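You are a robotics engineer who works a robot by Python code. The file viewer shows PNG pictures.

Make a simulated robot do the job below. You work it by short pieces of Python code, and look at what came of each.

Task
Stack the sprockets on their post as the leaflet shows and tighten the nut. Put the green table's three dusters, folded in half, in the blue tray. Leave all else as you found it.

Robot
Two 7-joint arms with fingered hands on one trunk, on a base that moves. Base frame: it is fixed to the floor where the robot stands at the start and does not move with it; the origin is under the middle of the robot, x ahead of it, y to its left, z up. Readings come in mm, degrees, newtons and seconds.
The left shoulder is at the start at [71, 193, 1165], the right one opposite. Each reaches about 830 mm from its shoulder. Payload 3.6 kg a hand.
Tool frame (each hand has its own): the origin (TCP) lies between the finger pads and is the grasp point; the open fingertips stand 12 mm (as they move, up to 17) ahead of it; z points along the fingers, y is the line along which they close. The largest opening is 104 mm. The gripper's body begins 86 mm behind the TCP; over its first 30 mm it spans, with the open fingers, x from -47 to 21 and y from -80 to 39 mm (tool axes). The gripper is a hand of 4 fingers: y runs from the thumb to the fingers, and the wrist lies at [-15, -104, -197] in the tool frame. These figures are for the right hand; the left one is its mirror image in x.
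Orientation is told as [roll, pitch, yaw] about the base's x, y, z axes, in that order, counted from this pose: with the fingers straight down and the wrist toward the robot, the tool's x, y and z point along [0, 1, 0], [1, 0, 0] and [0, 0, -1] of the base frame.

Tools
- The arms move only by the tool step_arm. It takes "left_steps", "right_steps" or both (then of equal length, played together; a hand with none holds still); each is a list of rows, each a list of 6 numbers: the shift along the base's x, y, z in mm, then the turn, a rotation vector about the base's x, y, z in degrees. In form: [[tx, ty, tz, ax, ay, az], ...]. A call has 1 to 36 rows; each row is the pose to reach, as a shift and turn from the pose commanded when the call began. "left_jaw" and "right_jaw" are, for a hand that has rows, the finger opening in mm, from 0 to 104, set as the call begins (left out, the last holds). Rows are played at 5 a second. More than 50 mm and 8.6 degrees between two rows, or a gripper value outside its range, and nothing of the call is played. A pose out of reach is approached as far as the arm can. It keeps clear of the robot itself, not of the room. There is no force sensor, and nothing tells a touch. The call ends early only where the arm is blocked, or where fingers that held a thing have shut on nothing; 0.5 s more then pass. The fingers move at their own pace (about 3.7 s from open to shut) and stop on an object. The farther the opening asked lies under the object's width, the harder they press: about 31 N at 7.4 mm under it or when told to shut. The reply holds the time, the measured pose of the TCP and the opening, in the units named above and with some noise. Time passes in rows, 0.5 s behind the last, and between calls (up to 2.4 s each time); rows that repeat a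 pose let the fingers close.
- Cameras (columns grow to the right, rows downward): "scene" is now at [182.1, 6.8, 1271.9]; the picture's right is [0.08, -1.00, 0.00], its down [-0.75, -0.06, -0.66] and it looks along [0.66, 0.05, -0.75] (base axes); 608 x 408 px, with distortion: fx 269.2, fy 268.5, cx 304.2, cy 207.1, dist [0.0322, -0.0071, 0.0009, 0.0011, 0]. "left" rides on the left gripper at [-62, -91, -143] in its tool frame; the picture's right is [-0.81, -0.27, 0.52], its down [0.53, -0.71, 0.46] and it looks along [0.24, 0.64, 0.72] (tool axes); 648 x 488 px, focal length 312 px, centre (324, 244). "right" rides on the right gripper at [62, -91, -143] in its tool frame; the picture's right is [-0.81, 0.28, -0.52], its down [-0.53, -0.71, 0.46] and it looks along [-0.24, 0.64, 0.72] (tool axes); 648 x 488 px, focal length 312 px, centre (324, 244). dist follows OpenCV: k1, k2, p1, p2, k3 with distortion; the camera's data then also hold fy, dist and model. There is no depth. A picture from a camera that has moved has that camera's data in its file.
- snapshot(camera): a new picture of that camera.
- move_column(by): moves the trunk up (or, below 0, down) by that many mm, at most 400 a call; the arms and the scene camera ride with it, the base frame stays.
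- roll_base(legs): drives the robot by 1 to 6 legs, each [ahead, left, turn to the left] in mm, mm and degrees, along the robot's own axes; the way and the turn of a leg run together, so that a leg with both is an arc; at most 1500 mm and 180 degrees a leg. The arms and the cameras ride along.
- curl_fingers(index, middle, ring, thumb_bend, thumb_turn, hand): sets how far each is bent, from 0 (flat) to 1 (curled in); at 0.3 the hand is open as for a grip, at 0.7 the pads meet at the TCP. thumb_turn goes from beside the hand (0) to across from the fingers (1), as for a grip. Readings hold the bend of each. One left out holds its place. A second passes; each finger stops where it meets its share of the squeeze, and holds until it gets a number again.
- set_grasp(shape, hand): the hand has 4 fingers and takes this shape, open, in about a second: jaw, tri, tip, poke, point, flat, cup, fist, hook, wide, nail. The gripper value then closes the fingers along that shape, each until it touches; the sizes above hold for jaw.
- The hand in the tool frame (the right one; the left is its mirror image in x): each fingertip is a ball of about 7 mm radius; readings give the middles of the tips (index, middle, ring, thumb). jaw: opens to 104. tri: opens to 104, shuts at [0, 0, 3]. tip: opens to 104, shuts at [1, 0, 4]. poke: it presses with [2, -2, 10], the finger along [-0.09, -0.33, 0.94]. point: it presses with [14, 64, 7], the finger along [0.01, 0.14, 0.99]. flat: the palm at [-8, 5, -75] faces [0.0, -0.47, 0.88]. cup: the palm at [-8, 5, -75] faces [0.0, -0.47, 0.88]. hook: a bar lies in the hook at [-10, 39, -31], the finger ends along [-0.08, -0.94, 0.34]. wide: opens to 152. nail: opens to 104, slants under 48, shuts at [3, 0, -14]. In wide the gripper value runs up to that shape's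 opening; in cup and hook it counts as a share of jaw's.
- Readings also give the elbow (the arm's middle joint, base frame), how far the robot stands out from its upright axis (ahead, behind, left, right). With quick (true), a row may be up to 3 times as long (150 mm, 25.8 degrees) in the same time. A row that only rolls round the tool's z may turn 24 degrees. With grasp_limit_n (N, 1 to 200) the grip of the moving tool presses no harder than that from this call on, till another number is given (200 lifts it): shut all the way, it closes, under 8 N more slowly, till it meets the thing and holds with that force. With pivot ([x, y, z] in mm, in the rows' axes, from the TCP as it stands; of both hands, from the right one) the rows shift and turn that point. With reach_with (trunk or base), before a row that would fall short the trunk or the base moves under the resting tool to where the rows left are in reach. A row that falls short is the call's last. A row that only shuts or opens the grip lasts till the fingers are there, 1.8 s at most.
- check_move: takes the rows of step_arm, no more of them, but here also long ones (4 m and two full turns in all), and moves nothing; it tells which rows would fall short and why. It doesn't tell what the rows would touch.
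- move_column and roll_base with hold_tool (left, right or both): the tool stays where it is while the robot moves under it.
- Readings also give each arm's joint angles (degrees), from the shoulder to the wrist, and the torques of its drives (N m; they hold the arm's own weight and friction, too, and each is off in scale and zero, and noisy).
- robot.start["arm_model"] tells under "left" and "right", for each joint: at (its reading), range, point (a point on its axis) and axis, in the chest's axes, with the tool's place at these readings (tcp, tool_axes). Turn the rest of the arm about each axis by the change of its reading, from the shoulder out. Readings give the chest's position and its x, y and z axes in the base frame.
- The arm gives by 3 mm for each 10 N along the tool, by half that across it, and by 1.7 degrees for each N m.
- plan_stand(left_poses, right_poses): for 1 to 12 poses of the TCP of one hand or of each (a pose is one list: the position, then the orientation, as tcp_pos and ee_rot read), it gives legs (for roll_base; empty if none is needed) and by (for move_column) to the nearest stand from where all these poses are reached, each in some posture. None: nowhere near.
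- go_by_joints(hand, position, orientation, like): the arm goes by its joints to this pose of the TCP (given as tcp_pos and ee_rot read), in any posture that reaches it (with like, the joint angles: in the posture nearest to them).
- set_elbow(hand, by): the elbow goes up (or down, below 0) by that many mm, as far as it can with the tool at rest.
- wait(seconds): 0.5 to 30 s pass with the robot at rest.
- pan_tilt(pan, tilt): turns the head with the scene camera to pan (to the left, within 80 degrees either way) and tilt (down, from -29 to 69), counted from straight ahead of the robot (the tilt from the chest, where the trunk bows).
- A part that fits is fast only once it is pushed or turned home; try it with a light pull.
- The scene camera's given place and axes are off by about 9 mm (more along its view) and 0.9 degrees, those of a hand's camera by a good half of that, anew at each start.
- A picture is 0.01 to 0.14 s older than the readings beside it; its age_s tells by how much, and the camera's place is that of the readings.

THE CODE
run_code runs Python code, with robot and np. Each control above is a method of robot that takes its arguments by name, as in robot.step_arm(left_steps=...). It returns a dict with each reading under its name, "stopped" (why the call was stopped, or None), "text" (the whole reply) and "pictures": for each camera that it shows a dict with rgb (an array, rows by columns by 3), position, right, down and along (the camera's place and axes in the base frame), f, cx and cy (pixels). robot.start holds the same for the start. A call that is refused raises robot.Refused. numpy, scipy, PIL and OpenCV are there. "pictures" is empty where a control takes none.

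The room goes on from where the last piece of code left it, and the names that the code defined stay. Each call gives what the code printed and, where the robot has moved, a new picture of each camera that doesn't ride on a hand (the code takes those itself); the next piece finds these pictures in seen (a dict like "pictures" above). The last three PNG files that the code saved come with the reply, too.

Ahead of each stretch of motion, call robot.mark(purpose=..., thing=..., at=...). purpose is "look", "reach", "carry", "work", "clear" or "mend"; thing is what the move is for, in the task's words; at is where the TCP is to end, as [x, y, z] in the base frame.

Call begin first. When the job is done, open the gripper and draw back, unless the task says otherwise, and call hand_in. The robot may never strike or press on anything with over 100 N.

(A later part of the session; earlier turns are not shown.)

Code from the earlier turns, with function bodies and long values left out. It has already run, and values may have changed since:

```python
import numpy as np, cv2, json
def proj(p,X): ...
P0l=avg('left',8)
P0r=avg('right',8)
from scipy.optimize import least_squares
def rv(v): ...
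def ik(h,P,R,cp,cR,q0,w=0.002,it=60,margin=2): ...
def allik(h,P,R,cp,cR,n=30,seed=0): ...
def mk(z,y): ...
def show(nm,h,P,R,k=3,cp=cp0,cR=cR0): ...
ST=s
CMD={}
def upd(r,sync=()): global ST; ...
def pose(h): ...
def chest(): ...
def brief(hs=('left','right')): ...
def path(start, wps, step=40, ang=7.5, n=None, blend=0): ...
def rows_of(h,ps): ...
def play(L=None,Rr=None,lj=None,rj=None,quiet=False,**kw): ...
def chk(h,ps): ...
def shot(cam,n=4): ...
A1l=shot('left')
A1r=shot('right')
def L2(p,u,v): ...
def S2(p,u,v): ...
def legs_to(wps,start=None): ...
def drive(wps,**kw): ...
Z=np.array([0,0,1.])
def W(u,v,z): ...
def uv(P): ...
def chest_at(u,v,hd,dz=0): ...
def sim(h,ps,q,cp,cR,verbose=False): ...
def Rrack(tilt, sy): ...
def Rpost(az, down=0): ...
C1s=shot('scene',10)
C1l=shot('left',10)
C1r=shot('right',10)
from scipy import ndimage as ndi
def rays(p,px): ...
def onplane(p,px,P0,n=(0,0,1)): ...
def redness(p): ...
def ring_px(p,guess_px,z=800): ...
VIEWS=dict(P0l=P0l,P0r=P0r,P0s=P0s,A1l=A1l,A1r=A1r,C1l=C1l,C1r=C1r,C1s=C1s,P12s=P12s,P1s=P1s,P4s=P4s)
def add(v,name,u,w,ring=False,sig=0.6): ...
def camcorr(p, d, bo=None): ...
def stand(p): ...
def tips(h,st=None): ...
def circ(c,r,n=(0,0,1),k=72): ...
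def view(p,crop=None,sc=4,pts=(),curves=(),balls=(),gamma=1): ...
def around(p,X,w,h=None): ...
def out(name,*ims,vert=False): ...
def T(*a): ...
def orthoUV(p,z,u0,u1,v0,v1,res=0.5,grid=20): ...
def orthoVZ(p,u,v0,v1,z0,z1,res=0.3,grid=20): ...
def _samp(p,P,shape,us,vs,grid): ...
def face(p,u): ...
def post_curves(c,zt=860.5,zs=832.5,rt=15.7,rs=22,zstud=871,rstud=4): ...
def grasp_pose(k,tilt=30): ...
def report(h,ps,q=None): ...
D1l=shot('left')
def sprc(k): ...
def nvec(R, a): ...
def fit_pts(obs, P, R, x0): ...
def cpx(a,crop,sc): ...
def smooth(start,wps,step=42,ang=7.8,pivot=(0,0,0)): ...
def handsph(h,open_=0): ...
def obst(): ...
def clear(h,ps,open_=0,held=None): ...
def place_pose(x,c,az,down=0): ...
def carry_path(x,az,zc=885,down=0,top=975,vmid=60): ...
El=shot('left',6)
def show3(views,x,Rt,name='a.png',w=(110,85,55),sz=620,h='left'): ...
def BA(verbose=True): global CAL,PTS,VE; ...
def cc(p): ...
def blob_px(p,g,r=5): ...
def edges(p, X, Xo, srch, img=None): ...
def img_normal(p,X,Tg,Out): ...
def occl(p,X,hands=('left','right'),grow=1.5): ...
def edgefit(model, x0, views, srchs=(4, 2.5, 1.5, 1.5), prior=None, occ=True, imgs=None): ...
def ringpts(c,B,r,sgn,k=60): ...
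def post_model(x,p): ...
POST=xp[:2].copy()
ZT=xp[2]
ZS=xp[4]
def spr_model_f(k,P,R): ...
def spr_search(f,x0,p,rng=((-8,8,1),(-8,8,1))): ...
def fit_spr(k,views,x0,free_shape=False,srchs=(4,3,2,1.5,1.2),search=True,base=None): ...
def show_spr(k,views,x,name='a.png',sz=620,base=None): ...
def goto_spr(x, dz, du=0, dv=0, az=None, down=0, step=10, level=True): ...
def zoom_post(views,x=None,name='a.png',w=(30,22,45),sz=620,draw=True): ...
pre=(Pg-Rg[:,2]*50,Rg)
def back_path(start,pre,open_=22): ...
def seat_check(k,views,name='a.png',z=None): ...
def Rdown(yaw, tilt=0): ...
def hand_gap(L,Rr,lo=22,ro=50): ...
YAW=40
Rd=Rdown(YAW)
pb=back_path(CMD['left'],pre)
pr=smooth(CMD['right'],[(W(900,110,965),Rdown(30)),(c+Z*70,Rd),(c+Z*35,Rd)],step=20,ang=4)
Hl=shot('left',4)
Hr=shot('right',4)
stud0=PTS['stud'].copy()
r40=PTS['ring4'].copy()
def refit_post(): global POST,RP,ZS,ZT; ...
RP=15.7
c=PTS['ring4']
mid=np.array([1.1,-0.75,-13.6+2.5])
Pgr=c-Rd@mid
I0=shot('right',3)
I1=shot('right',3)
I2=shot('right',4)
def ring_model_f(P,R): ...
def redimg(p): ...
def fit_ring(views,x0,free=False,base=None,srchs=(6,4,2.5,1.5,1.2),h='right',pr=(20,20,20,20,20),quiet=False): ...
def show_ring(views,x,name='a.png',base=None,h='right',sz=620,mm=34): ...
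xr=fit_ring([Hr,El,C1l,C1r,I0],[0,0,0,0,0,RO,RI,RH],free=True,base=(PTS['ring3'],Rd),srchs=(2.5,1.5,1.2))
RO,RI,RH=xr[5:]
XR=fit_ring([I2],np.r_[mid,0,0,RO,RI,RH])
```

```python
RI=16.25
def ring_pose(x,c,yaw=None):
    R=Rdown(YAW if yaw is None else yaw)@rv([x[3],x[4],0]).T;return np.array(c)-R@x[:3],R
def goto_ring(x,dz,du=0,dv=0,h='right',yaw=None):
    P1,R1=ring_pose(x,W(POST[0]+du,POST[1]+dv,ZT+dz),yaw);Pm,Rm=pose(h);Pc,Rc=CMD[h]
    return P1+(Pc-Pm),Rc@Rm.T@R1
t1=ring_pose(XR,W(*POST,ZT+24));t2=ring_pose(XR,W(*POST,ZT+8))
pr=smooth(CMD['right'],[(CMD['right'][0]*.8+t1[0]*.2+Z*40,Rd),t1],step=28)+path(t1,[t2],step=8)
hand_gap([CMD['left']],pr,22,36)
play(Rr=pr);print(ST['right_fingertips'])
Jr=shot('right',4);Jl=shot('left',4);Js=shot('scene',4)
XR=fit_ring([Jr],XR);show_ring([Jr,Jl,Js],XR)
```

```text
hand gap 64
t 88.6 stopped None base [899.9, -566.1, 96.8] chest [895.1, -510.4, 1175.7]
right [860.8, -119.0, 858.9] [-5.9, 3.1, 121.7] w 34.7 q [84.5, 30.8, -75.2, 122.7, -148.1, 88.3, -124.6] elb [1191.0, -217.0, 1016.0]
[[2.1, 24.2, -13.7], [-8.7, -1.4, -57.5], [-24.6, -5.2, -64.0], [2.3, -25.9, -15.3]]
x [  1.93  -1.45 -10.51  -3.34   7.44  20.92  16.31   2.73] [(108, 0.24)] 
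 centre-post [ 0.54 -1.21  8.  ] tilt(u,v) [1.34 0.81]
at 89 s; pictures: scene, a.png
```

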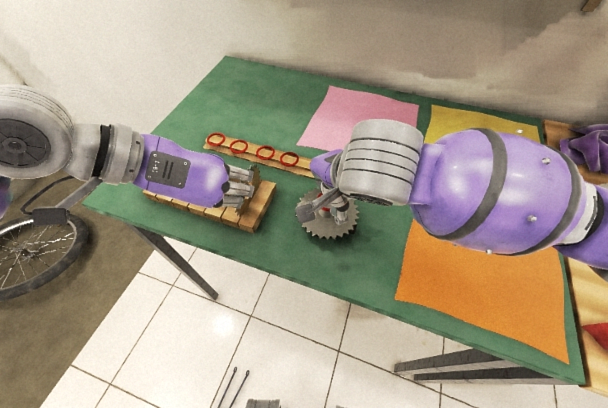

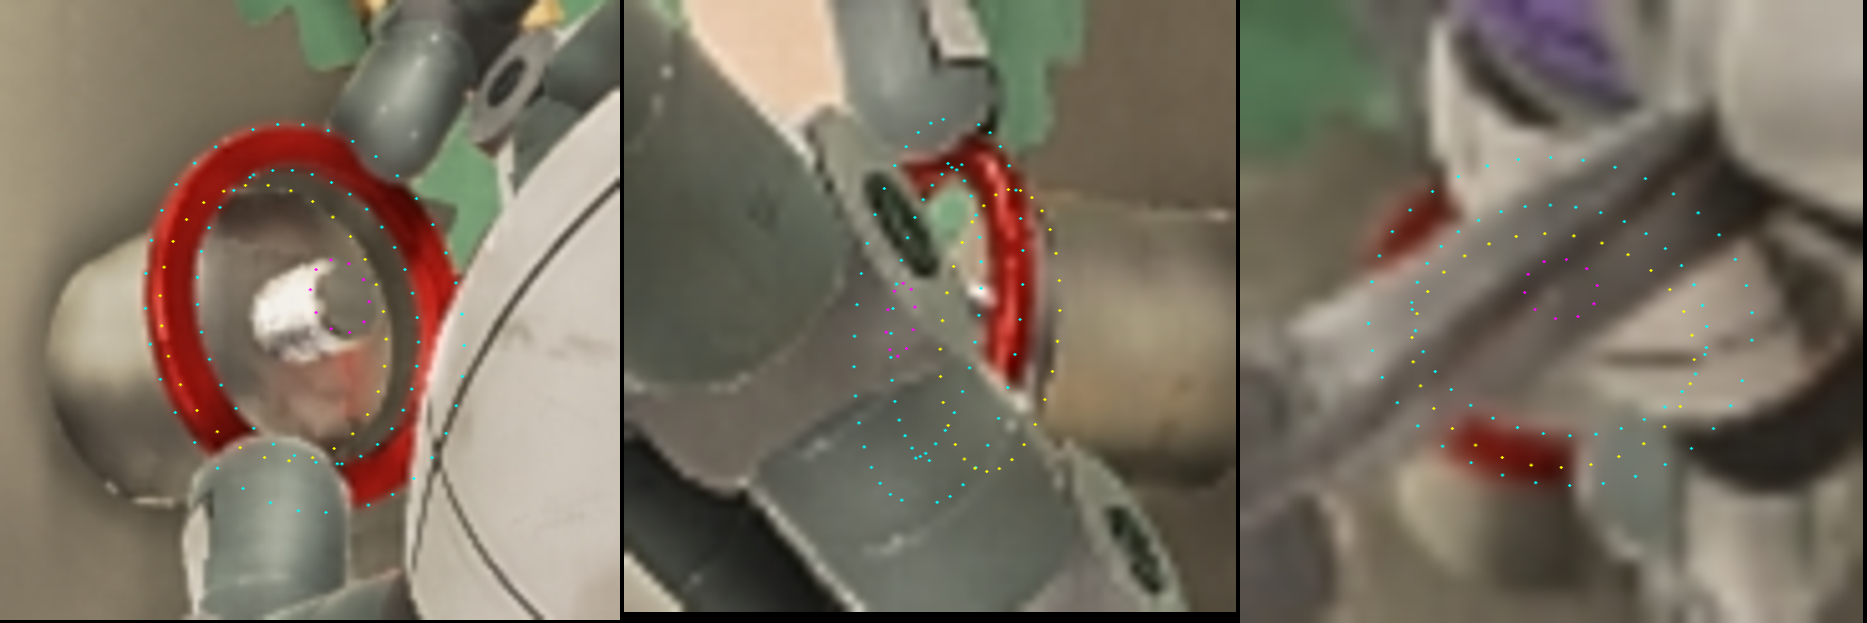

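```python
ZSTUD=ZT+12.2;RSTUD=3.9
def post_pts(p,zb):
    o=p['position'];c=W(*POST,0);d=(o-c)*[1,1,0];D=np.linalg.norm(d);d/=D;e=np.cross(Z,d);X=[];Tg=[];O=[]
    for r,z0,z1,k in ((RP,zb+1,ZT-0.7,14),(RSTUD,ZT+2,ZSTUD-1,6)):
        if z1-z0<1: continue
        a=r/D
        for s_ in (1,-1):
            n=d*a+e*s_*np.sqrt(1-a*a)
            for z in np.linspace(z0,z1,k): X.append(c+n*r+Z*z);Tg.append(Z);O.append(n)
    X,Tg,O=map(np.array,(X,Tg,O));X1,T1,O1=ringpts(W(*POST,ZT),np.eye(3),RP,1,48);X2,T2,O2=ringpts(W(*POST,ZSTUD),np.eye(3),RSTUD-.3,1,12)
    m=(O2@d)<0
    return np.vstack([X,X1,X2[m]]),np.vstack([Tg,T1,T2[m]]),np.vstack([O,O1,O2[m]])
def reg_post(p,zb,extra=None,srchs=(2.5,1.5,1.2)):
    p['ve']=np.zeros(6);q=cc(p);X,Tg,O=post_pts(q,zb);use=~occl(q,X,grow=-1)
    rd=ndi.maximum_filter(redimg(p),5);px=proj(q,X);use&=ndi.map_coordinates(rd,[px[:,1],px[:,0]],order=1)<45
    if extra is not None: use&=extra(q,X)
    sh=np.zeros(2);n=img_normal(q,X,Tg,O)
    for sr in srchs:
        q2=dict(q);q2['cx']=q['cx']+sh[0];q2['cy']=q['cy']+sh[1];e,ok,g=edges(q2,X,n,sr);ok&=use;w=np.minimum(1,g/20)
        sh=least_squares(lambda s_:np.r_[(((px+s_-e)*n).sum(1)*w)[ok]/.3,s_/2],sh,loss='cauchy',f_scale=1.5).x
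    r=((px+sh-e)*n).sum(1)[ok]
    p['ve']=np.r_[0,0,0,np.degrees(sh[1]/q['f']),-np.degrees(sh[0]/q['f']),0]
    c0=W(*POST,ZT);got=proj(cc(p),c0)[0]-proj(q,c0)[0]
    for i in range(2):
        p['ve']=p['ve']+np.r_[0,0,0,np.degrees((sh-got)[1]/q['f']),-np.degrees((sh-got)[0]/q['f']),0]*0.8;got=proj(cc(p),c0)[0]-proj(q,c0)[0]
    with np.printoptions(precision=2): print(p['cam'],'shift px',sh,got,'n',ok.sum(),'med %.2f bias %.2f'%(np.median(np.abs(r)),np.median(r)))
    return X[ok]
ims=[]
for p in (Jr,Jl):
    X=reg_post(p,ZS+2);q=cc(p);ww=34*q['f']/((W(*POST,ZT)-q['position'])@q['along']);ims.append(view(q,around(q,W(*POST,ZT-5),ww),400/ww,curves=[X]))
out('b.png',*ims)
x2=fit_ring([Jr,Jl],XR+[0,2,2.5,0,0,0,0,0],srchs=(3,2,1.5,1.2));show_ring([Jr,Jl],x2,sz=800)
```

```text
right shift px [1.1  0.75] [1.1  0.75] n 35 med 0.20 bias -0.03
left shift px [-0.34 -0.29] [-0.34 -0.29] n 29 med 0.35 bias -0.17
x [ 2.21 -0.51 -9.31 -3.15  6.24 20.93 16.31  2.74] [(107, 0.29), (54, 0.29)] 
 centre-post [-0.14 -0.63  6.73] tilt(u,v) [0.29 0.18]
at 89 s; pictures: b.png, a.png
```

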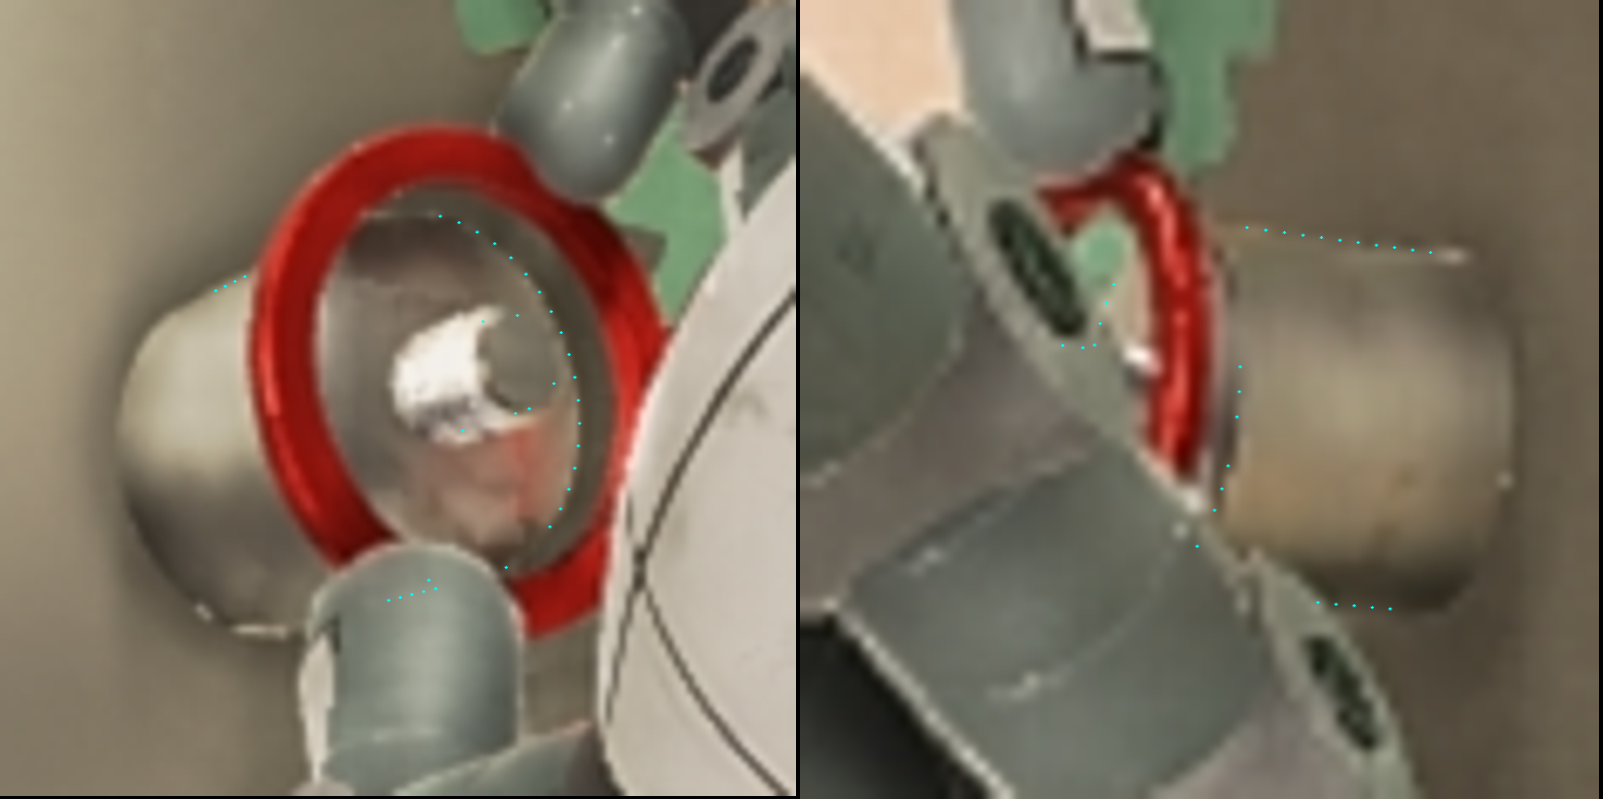

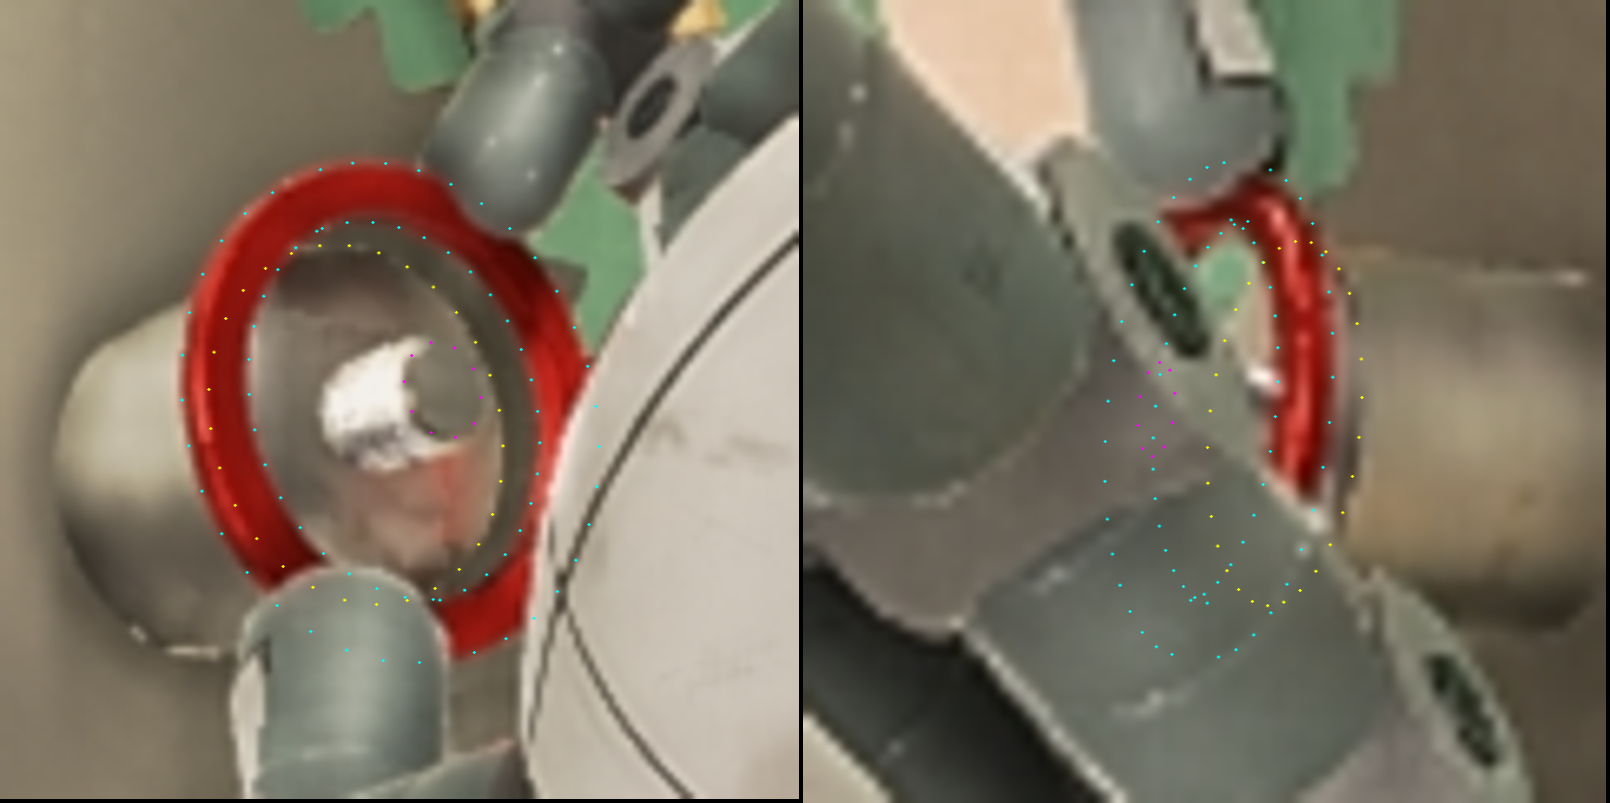

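```python
XR=x2;Pc,Rc=CMD['right'];d=W(0.1,0.35,0)
play(Rr=[(Pc+d-Z*z,Rc) for z in (3,5.5,8,10.5)]);print(ST['right_fingertips'])
Jr=shot('right',4);Jl=shot('left',4)
x3=fit_ring([Jr],XR,srchs=(4,2,1.5,1.2));show_ring([Jr,Jl],x3,sz=800)
```

```text
t 89.7 stopped None base [899.9, -566.1, 96.8] chest [895.2, -511.0, 1175.8]
right [860.3, -118.5, 852.0] [-5.8, 3.0, 121.7] w 35.5 q [83.9, 30.8, -75.8, 122.0, -149.0, 87.2, -124.6] elb [1191.0, -219.0, 1013.0]
[[1.8, 24.2, -13.4], [-8.7, -1.4, -57.5], [-24.6, -5.2, -64.0], [2.0, -25.8, -15.7]]
x [  1.59  -0.77 -11.06  -2.21   5.47  20.93  16.31   2.74] [(98, 0.27)] 
 centre-post [-0.24 -0.06  1.66] tilt(u,v) [-0.75  0.4 ]
at 90 s; pictures: scene, a.png
```

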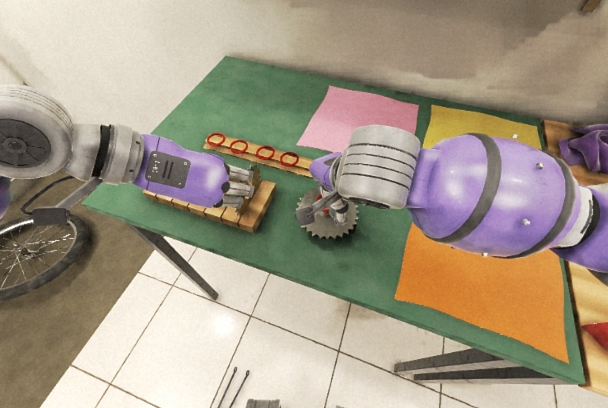

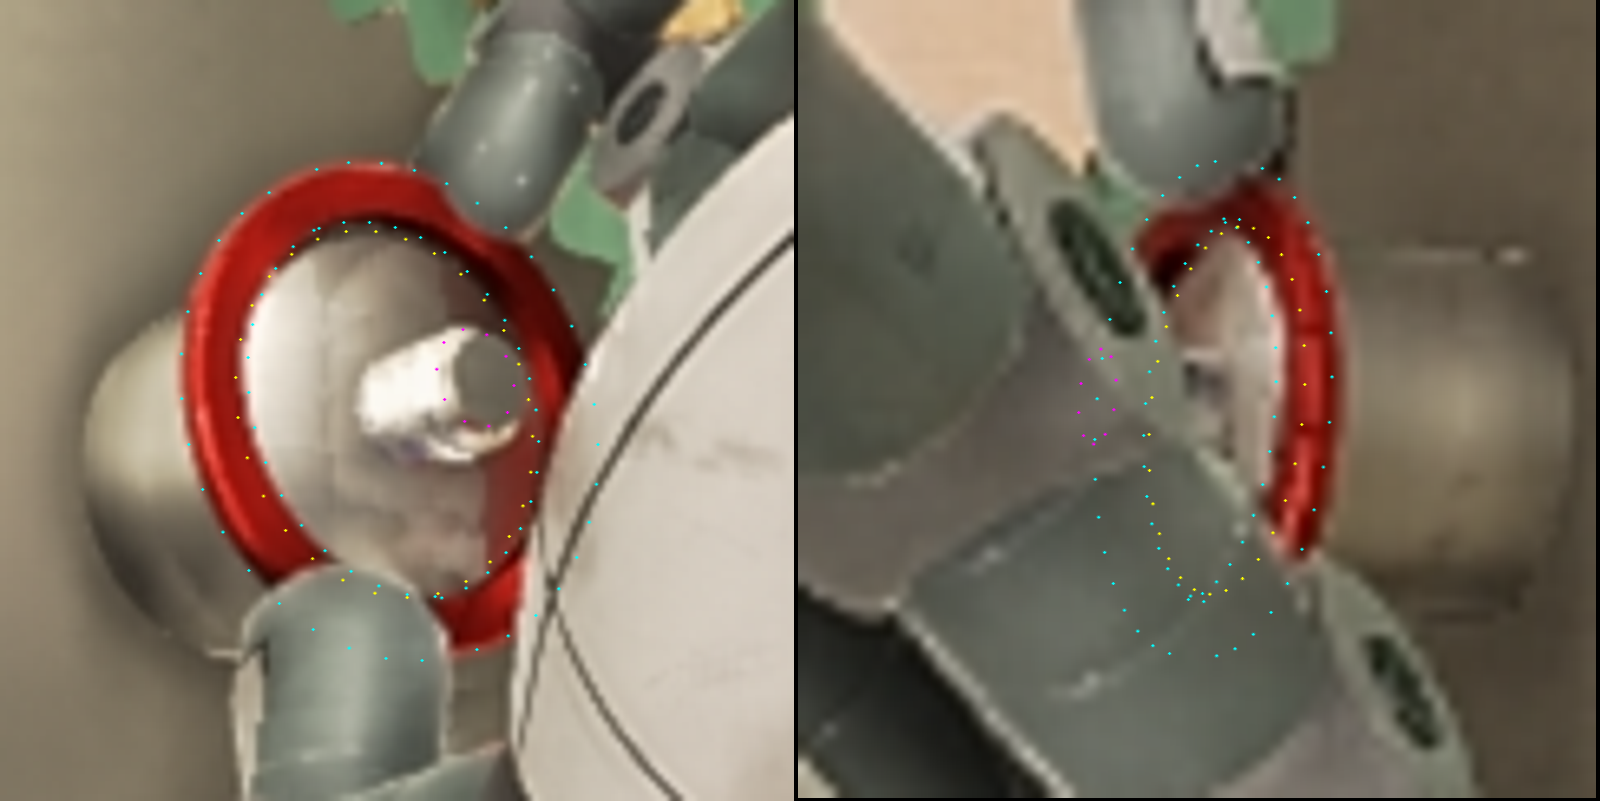

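```python
Jr=shot('right',10);Jl=shot('left',10)
ims=[]
for p in (Jr,Jl):
    X=reg_post(p,ZS+2);q=cc(p);ww=30*q['f']/((W(*POST,ZT)-q['position'])@q['along']);ims.append(view(q,around(q,W(*POST,ZT-5),ww),450/ww,curves=[X],pts=[[W(*POST,ZT)],[W(POST[0]+10,POST[1],ZT)],[W(POST[0],POST[1]+10,ZT)]]))
out('b.png',*ims)
x4=fit_ring([Jr],[0,0,0,0,0,RO,RI,RH],base=(W(*POST,ZT+1.4),Rdown(0)),pr=(20,20,.05,3,3),srchs=(3,2,1.5,1.2))
x5=fit_ring([Jr,Jl],[0,0,0,0,0,RO,RI,RH],base=(W(*POST,ZT+1.4),Rdown(0)),srchs=(3,2,1.5,1.2))
out('a.png',orthoUV(cc(Jr),ZT,POST[0]-28,POST[0]+28,POST[1]-28,POST[1]+28,0.06,0))
```

```text
right shift px [ 2.94 -1.29] [ 2.94 -1.29] n 23 med 0.41 bias -0.22
left shift px [-1.61 -0.71] [-1.61 -0.71] n 18 med 0.50 bias 0.01
x [ 0.13 -2.09  0.    1.29 -0.62 20.92 16.25  2.73] [(95, 0.24)] 
 centre-post [-0.13 -2.09  1.4 ] tilt(u,v) [-0.62  1.29]
x [ 0.36 -0.24  2.38  0.35 -0.75 20.92 16.25  2.74] [(96, 0.27), (68, 0.4)] 
 centre-post [-0.36 -0.24 -0.98] tilt(u,v) [-0.75  0.35]
at 90 s; pictures: b.png, a.png
```

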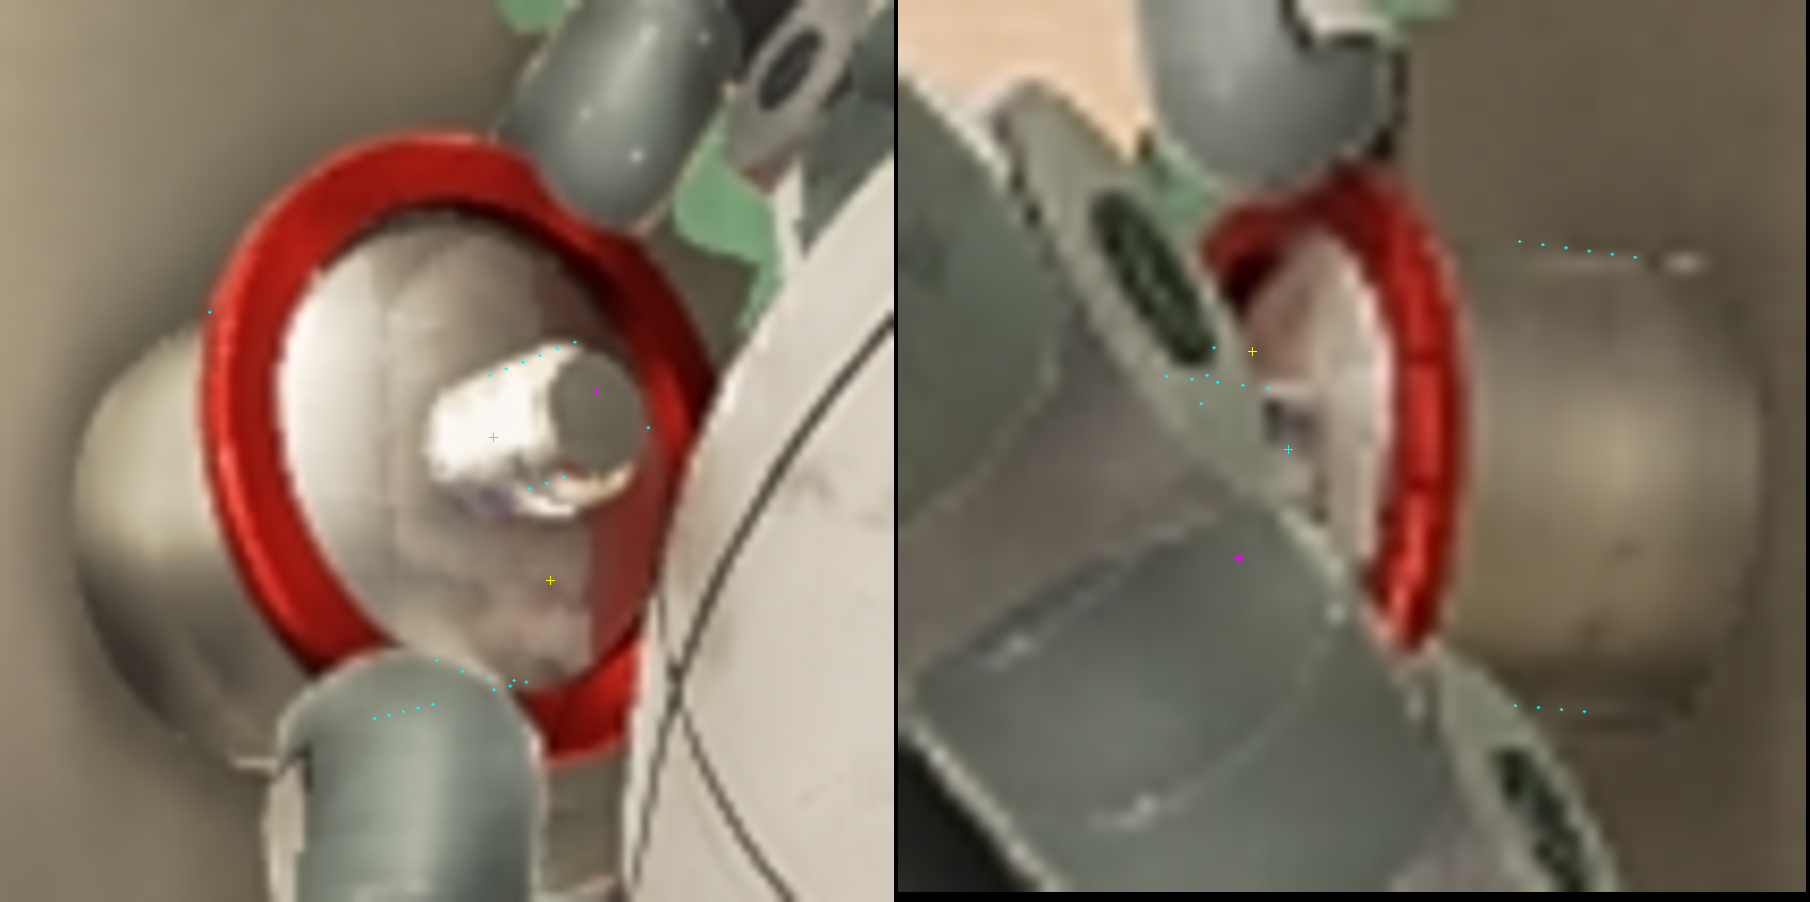

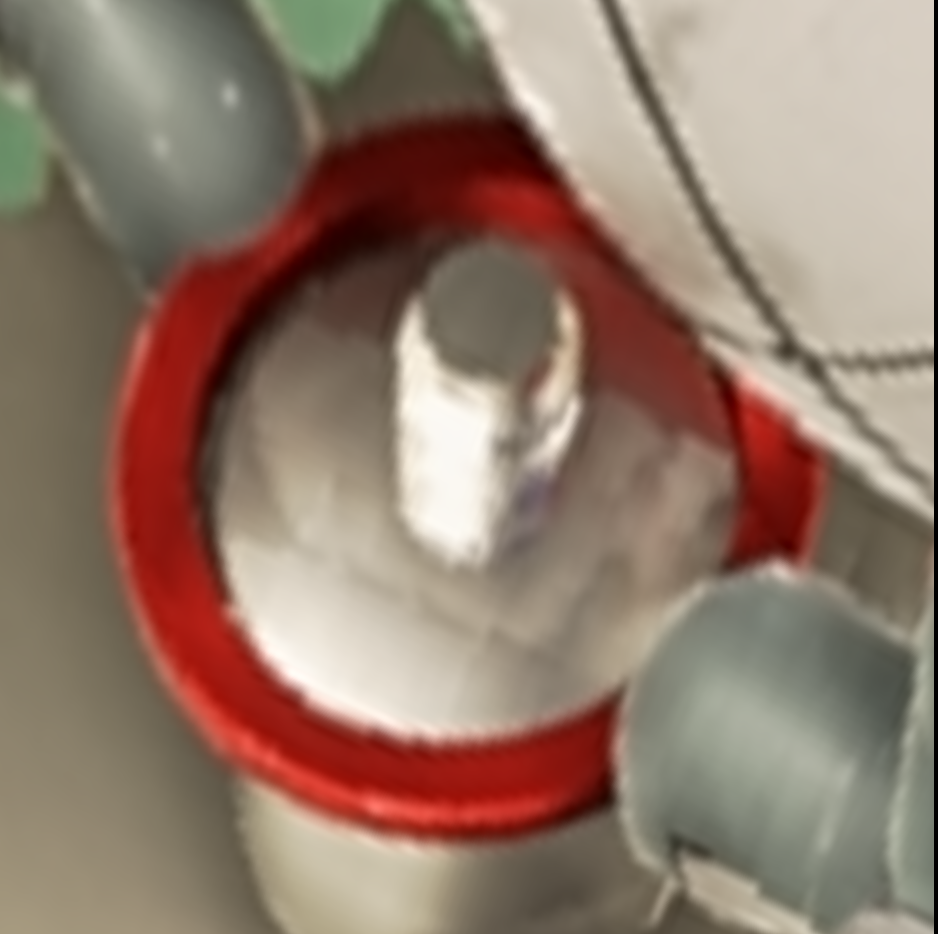

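```python
robot.mark(purpose='carry',thing='first spacer',at=list(CMD['right'][0]-Z*15))
Pc,Rc=CMD['right'];d=W(0.8,-0.6,0)
play(Rr=[(Pc+Z*2.8,Rc),(Pc+Z*2.8+d*0.5,Rc),(Pc+Z*2.8+d*0.9,Rc),(Pc+Z*1.8+d*0.9,Rc),(Pc+Z*0.5+d*0.8,Rc)]);print(CMD['right'][0],ST['right_fingertips'])
Jr=shot('right',6);Jl=shot('left',6)
out('a.png',orthoUV(cc(Jr),ZT,POST[0]-28,POST[0]+28,POST[1]-28,POST[1]+28,0.08,0),view(cc(Jl),around(cc(Jl),W(*POST,ZT-5),36),9.7))
```

```text
t 91.0 stopped None base [899.9, -566.1, 96.8] chest [895.1, -510.8, 1175.8]
right [860.6, -118.5, 852.1] [-5.8, 3.1, 121.7] w 35.5 q [84.0, 30.9, -75.8, 122.1, -148.9, 87.2, -124.6] elb [1191.0, -219.0, 1013.0]
[ 861.1 -118.6  849.4] [[1.8, 24.2, -13.4], [-8.7, -1.4, -57.5], [-24.6, -5.2, -64.0], [2.0, -25.8, -15.7]]
at 91 s; pictures: scene, a.png
```

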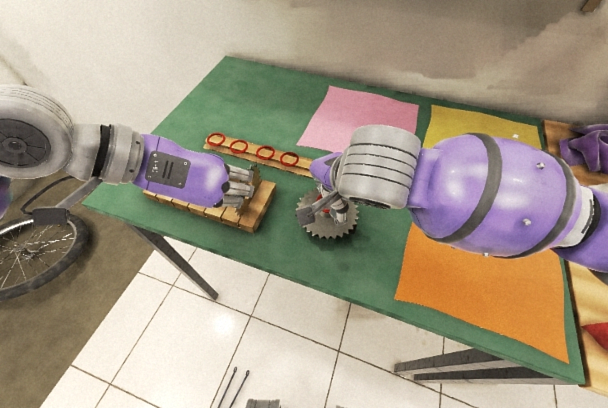

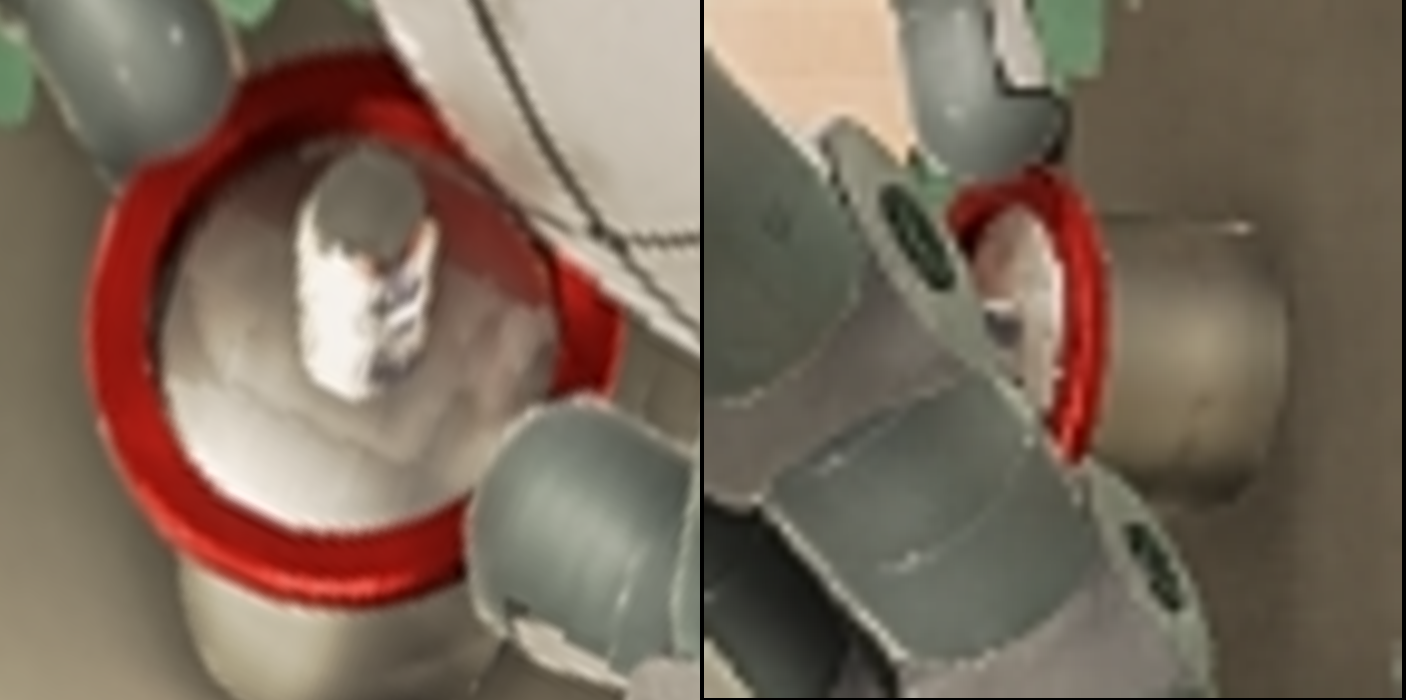

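```python
Pc,Rc=CMD['right']
play(Rr=[(Pc+Z*3.5+W(0.1,-0.2,0),Rc)]);print(CMD['right'][0],ST['right_fingertips'])
Jr2=shot('right',10);Jl2=shot('left',6)
def rview(p,z=None,res=0.08,w=26): return orthoUV(cc(p),ZT if z is None else z,POST[0]-w,POST[0]+w,POST[1]-w,POST[1]+w,res,0)
out('a.png',rview(Jr2,res=.06),view(cc(Jl2),around(cc(Jl2),W(*POST,ZT-5),36),12))
```

```text
t 91.3 stopped None base [899.9, -566.1, 96.8] chest [895.0, -510.4, 1175.7]
right [860.6, -118.6, 852.6] [-5.8, 3.2, 121.7] w 35.1 q [84.1, 30.8, -75.7, 122.1, -148.7, 87.5, -124.6] elb [1191.0, -218.0, 1013.0]
[ 861.1 -118.8  852.9] [[2.2, 23.6, -14.0], [-8.7, -1.4, -57.5], [-24.6, -5.2, -64.0], [2.0, -26.3, -14.6]]
at 91 s; pictures: scene, a.png
```

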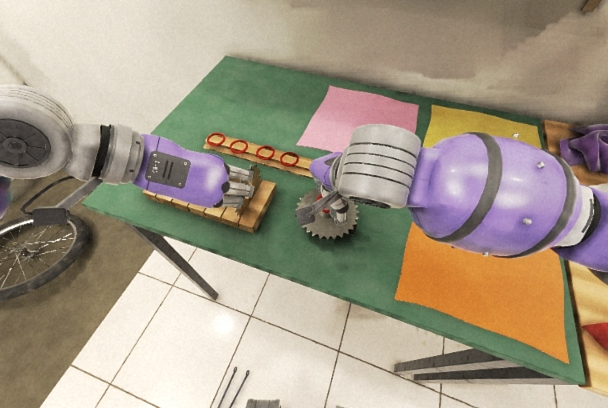

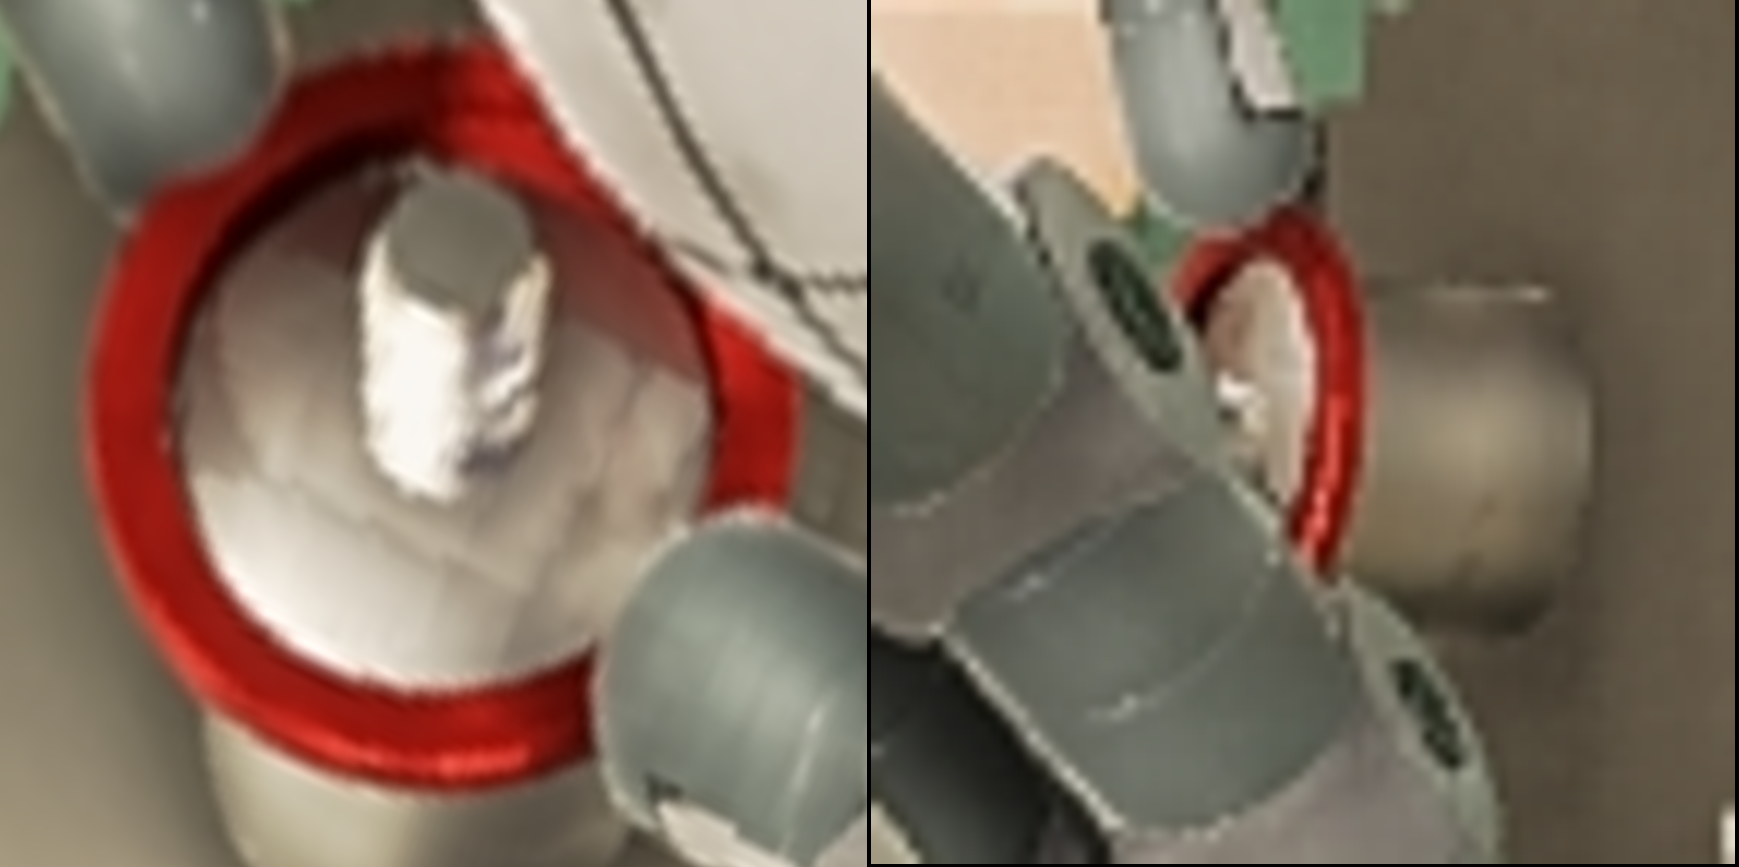

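```python
Pc,Rc=CMD['right']
play(Rr=[(Pc-Z*1.5,Rc),(Pc-Z*3,Rc)]);print(CMD['right'][0],ST['right_fingertips'])
Jr=shot('right',6);Jl=shot('left',6)
out('a.png',rview(Jr,res=.06),view(cc(Jl),around(cc(Jl),W(*POST,ZT-5),36),12))
```

```text
t 92.1 stopped None base [899.9, -566.1, 96.8] chest [895.0, -510.5, 1175.8]
right [861.2, -118.3, 851.2] [-5.9, 3.1, 121.7] w 34.7 q [83.9, 31.0, -75.9, 122.1, -149.1, 87.1, -124.6] elb [1192.0, -219.0, 1013.0]
[ 861.1 -118.8  849.9] [[1.8, 24.2, -15.1], [-8.7, -1.4, -57.5], [-24.6, -5.2, -64.0], [2.6, -25.8, -13.8]]
at 92 s; pictures: scene, a.png
```

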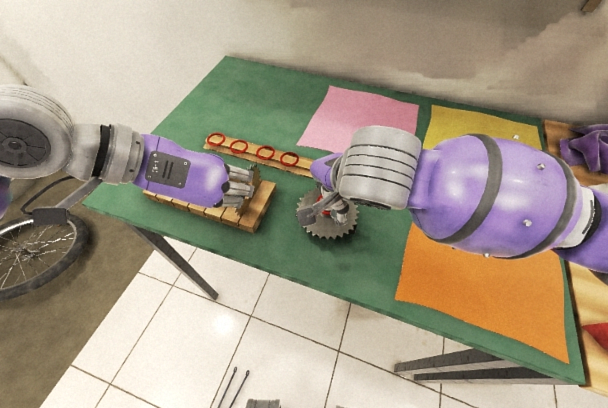

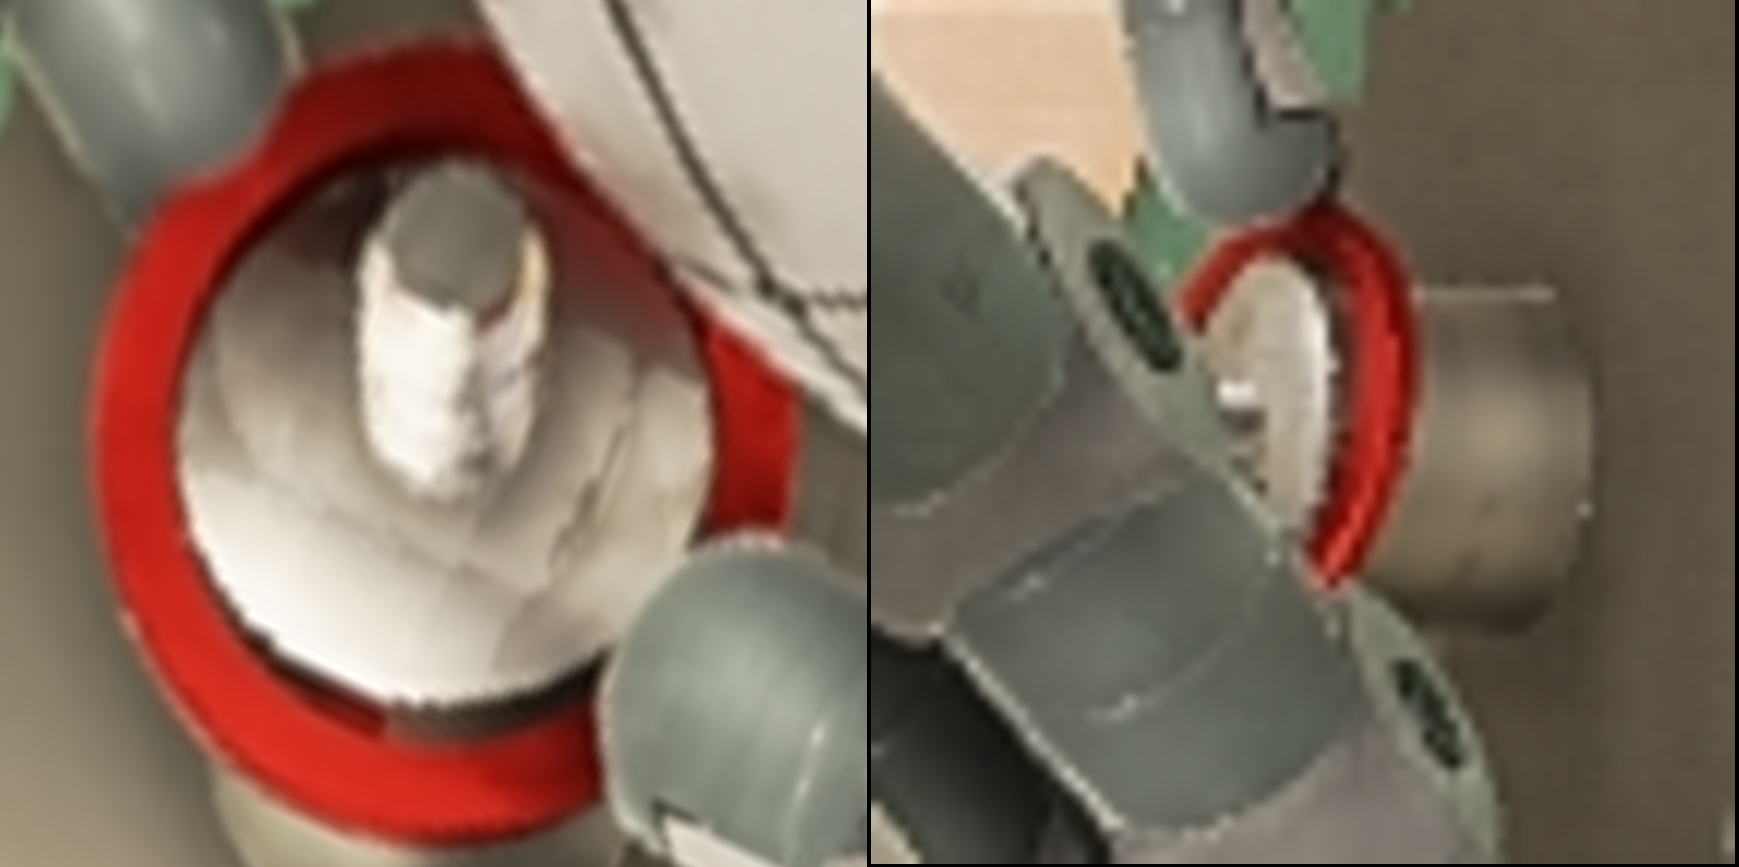

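```python
Pc,Rc=CMD['right'];d=W(-0.1,0.8,0)
play(Rr=[(Pc+Z*1.4,Rc),(Pc+Z*1.4+d,Rc),(Pc+Z*0.6+d,Rc),(Pc-Z*1+d*0.8,Rc),(Pc-Z*3+d*0.6,Rc)]);print(CMD['right'][0],ST['right_fingertips'])
Jr=shot('right',6);Jl=shot('left',6)
out('a.png',rview(Jr,res=.06),view(cc(Jl),around(cc(Jl),W(*POST,ZT-5),36),12))
```

```text
t 93.5 stopped None base [899.9, -566.1, 96.8] chest [895.2, -510.7, 1175.8]
right [861.0, -118.3, 848.8] [-5.9, 3.1, 121.7] w 35.1 q [83.7, 31.0, -76.1, 121.9, -149.4, 86.8, -124.6] elb [1192.0, -220.0, 1012.0]
[ 861.1 -118.3  846.9] [[1.8, 24.2, -15.1], [-8.7, -1.4, -57.5], [-24.6, -5.2, -64.0], [2.6, -26.5, -14.7]]
at 94 s; pictures: scene, a.png
```

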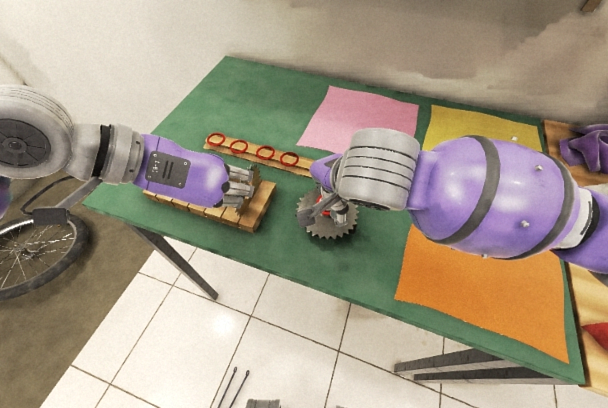

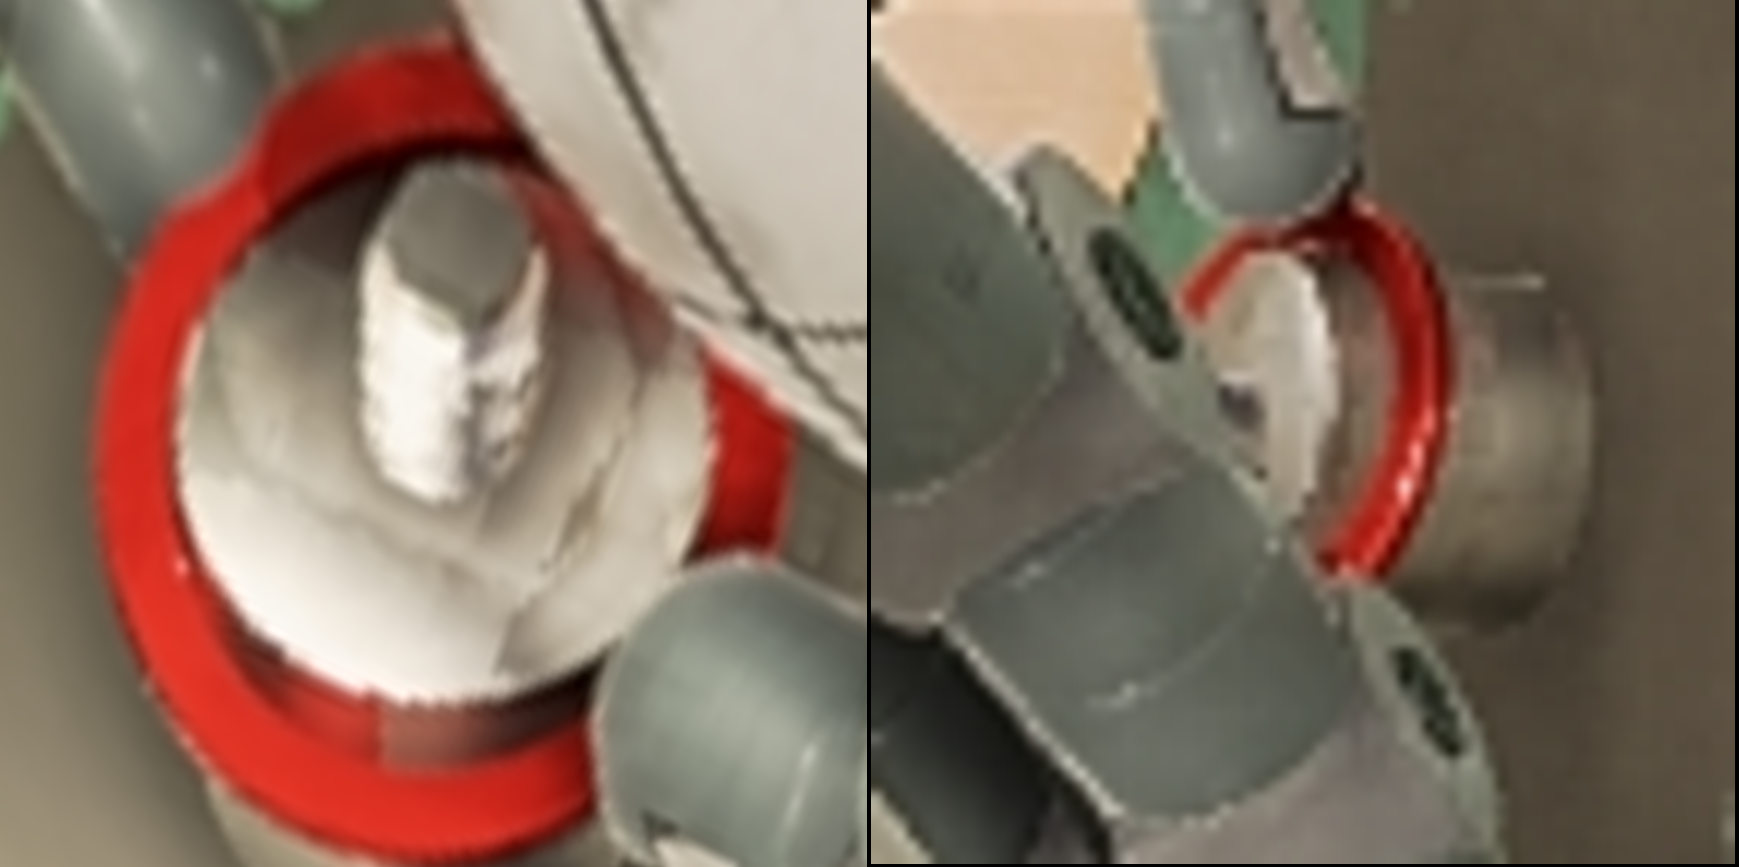

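```python
for p in (Jr,Jl): reg_post(p,ZS+2)
x6=fit_ring([Jr,Jl],[2,-1,-9,-3,-12,RO,RI,RH],srchs=(6,4,3,2,1.5,1.2));show_ring([Jr,Jl],x6,sz=800)
print(uv(pose('right')[1].T*100))
```

```text
right shift px [-2.11  0.01] [-2.11  0.01] n 20 med 0.28 bias -0.08
left shift px [-0.09 -0.35] [-0.09 -0.35] n 22 med 0.35 bias -0.11
x [  0.2    0.05  -9.33 -13.91  -7.09  21.47  16.25   2.73] [(90, 0.4), (71, 0.21)] 
 centre-post [ 1.14  1.8  -3.18] tilt(u,v) [ -2.83 -16.38]
[[-76.2 -64.  -10.3]
 [-63.8  76.8  -5.4]
 [ 11.3   2.4 -99.3]]
at 94 s; pictures: a.png
```

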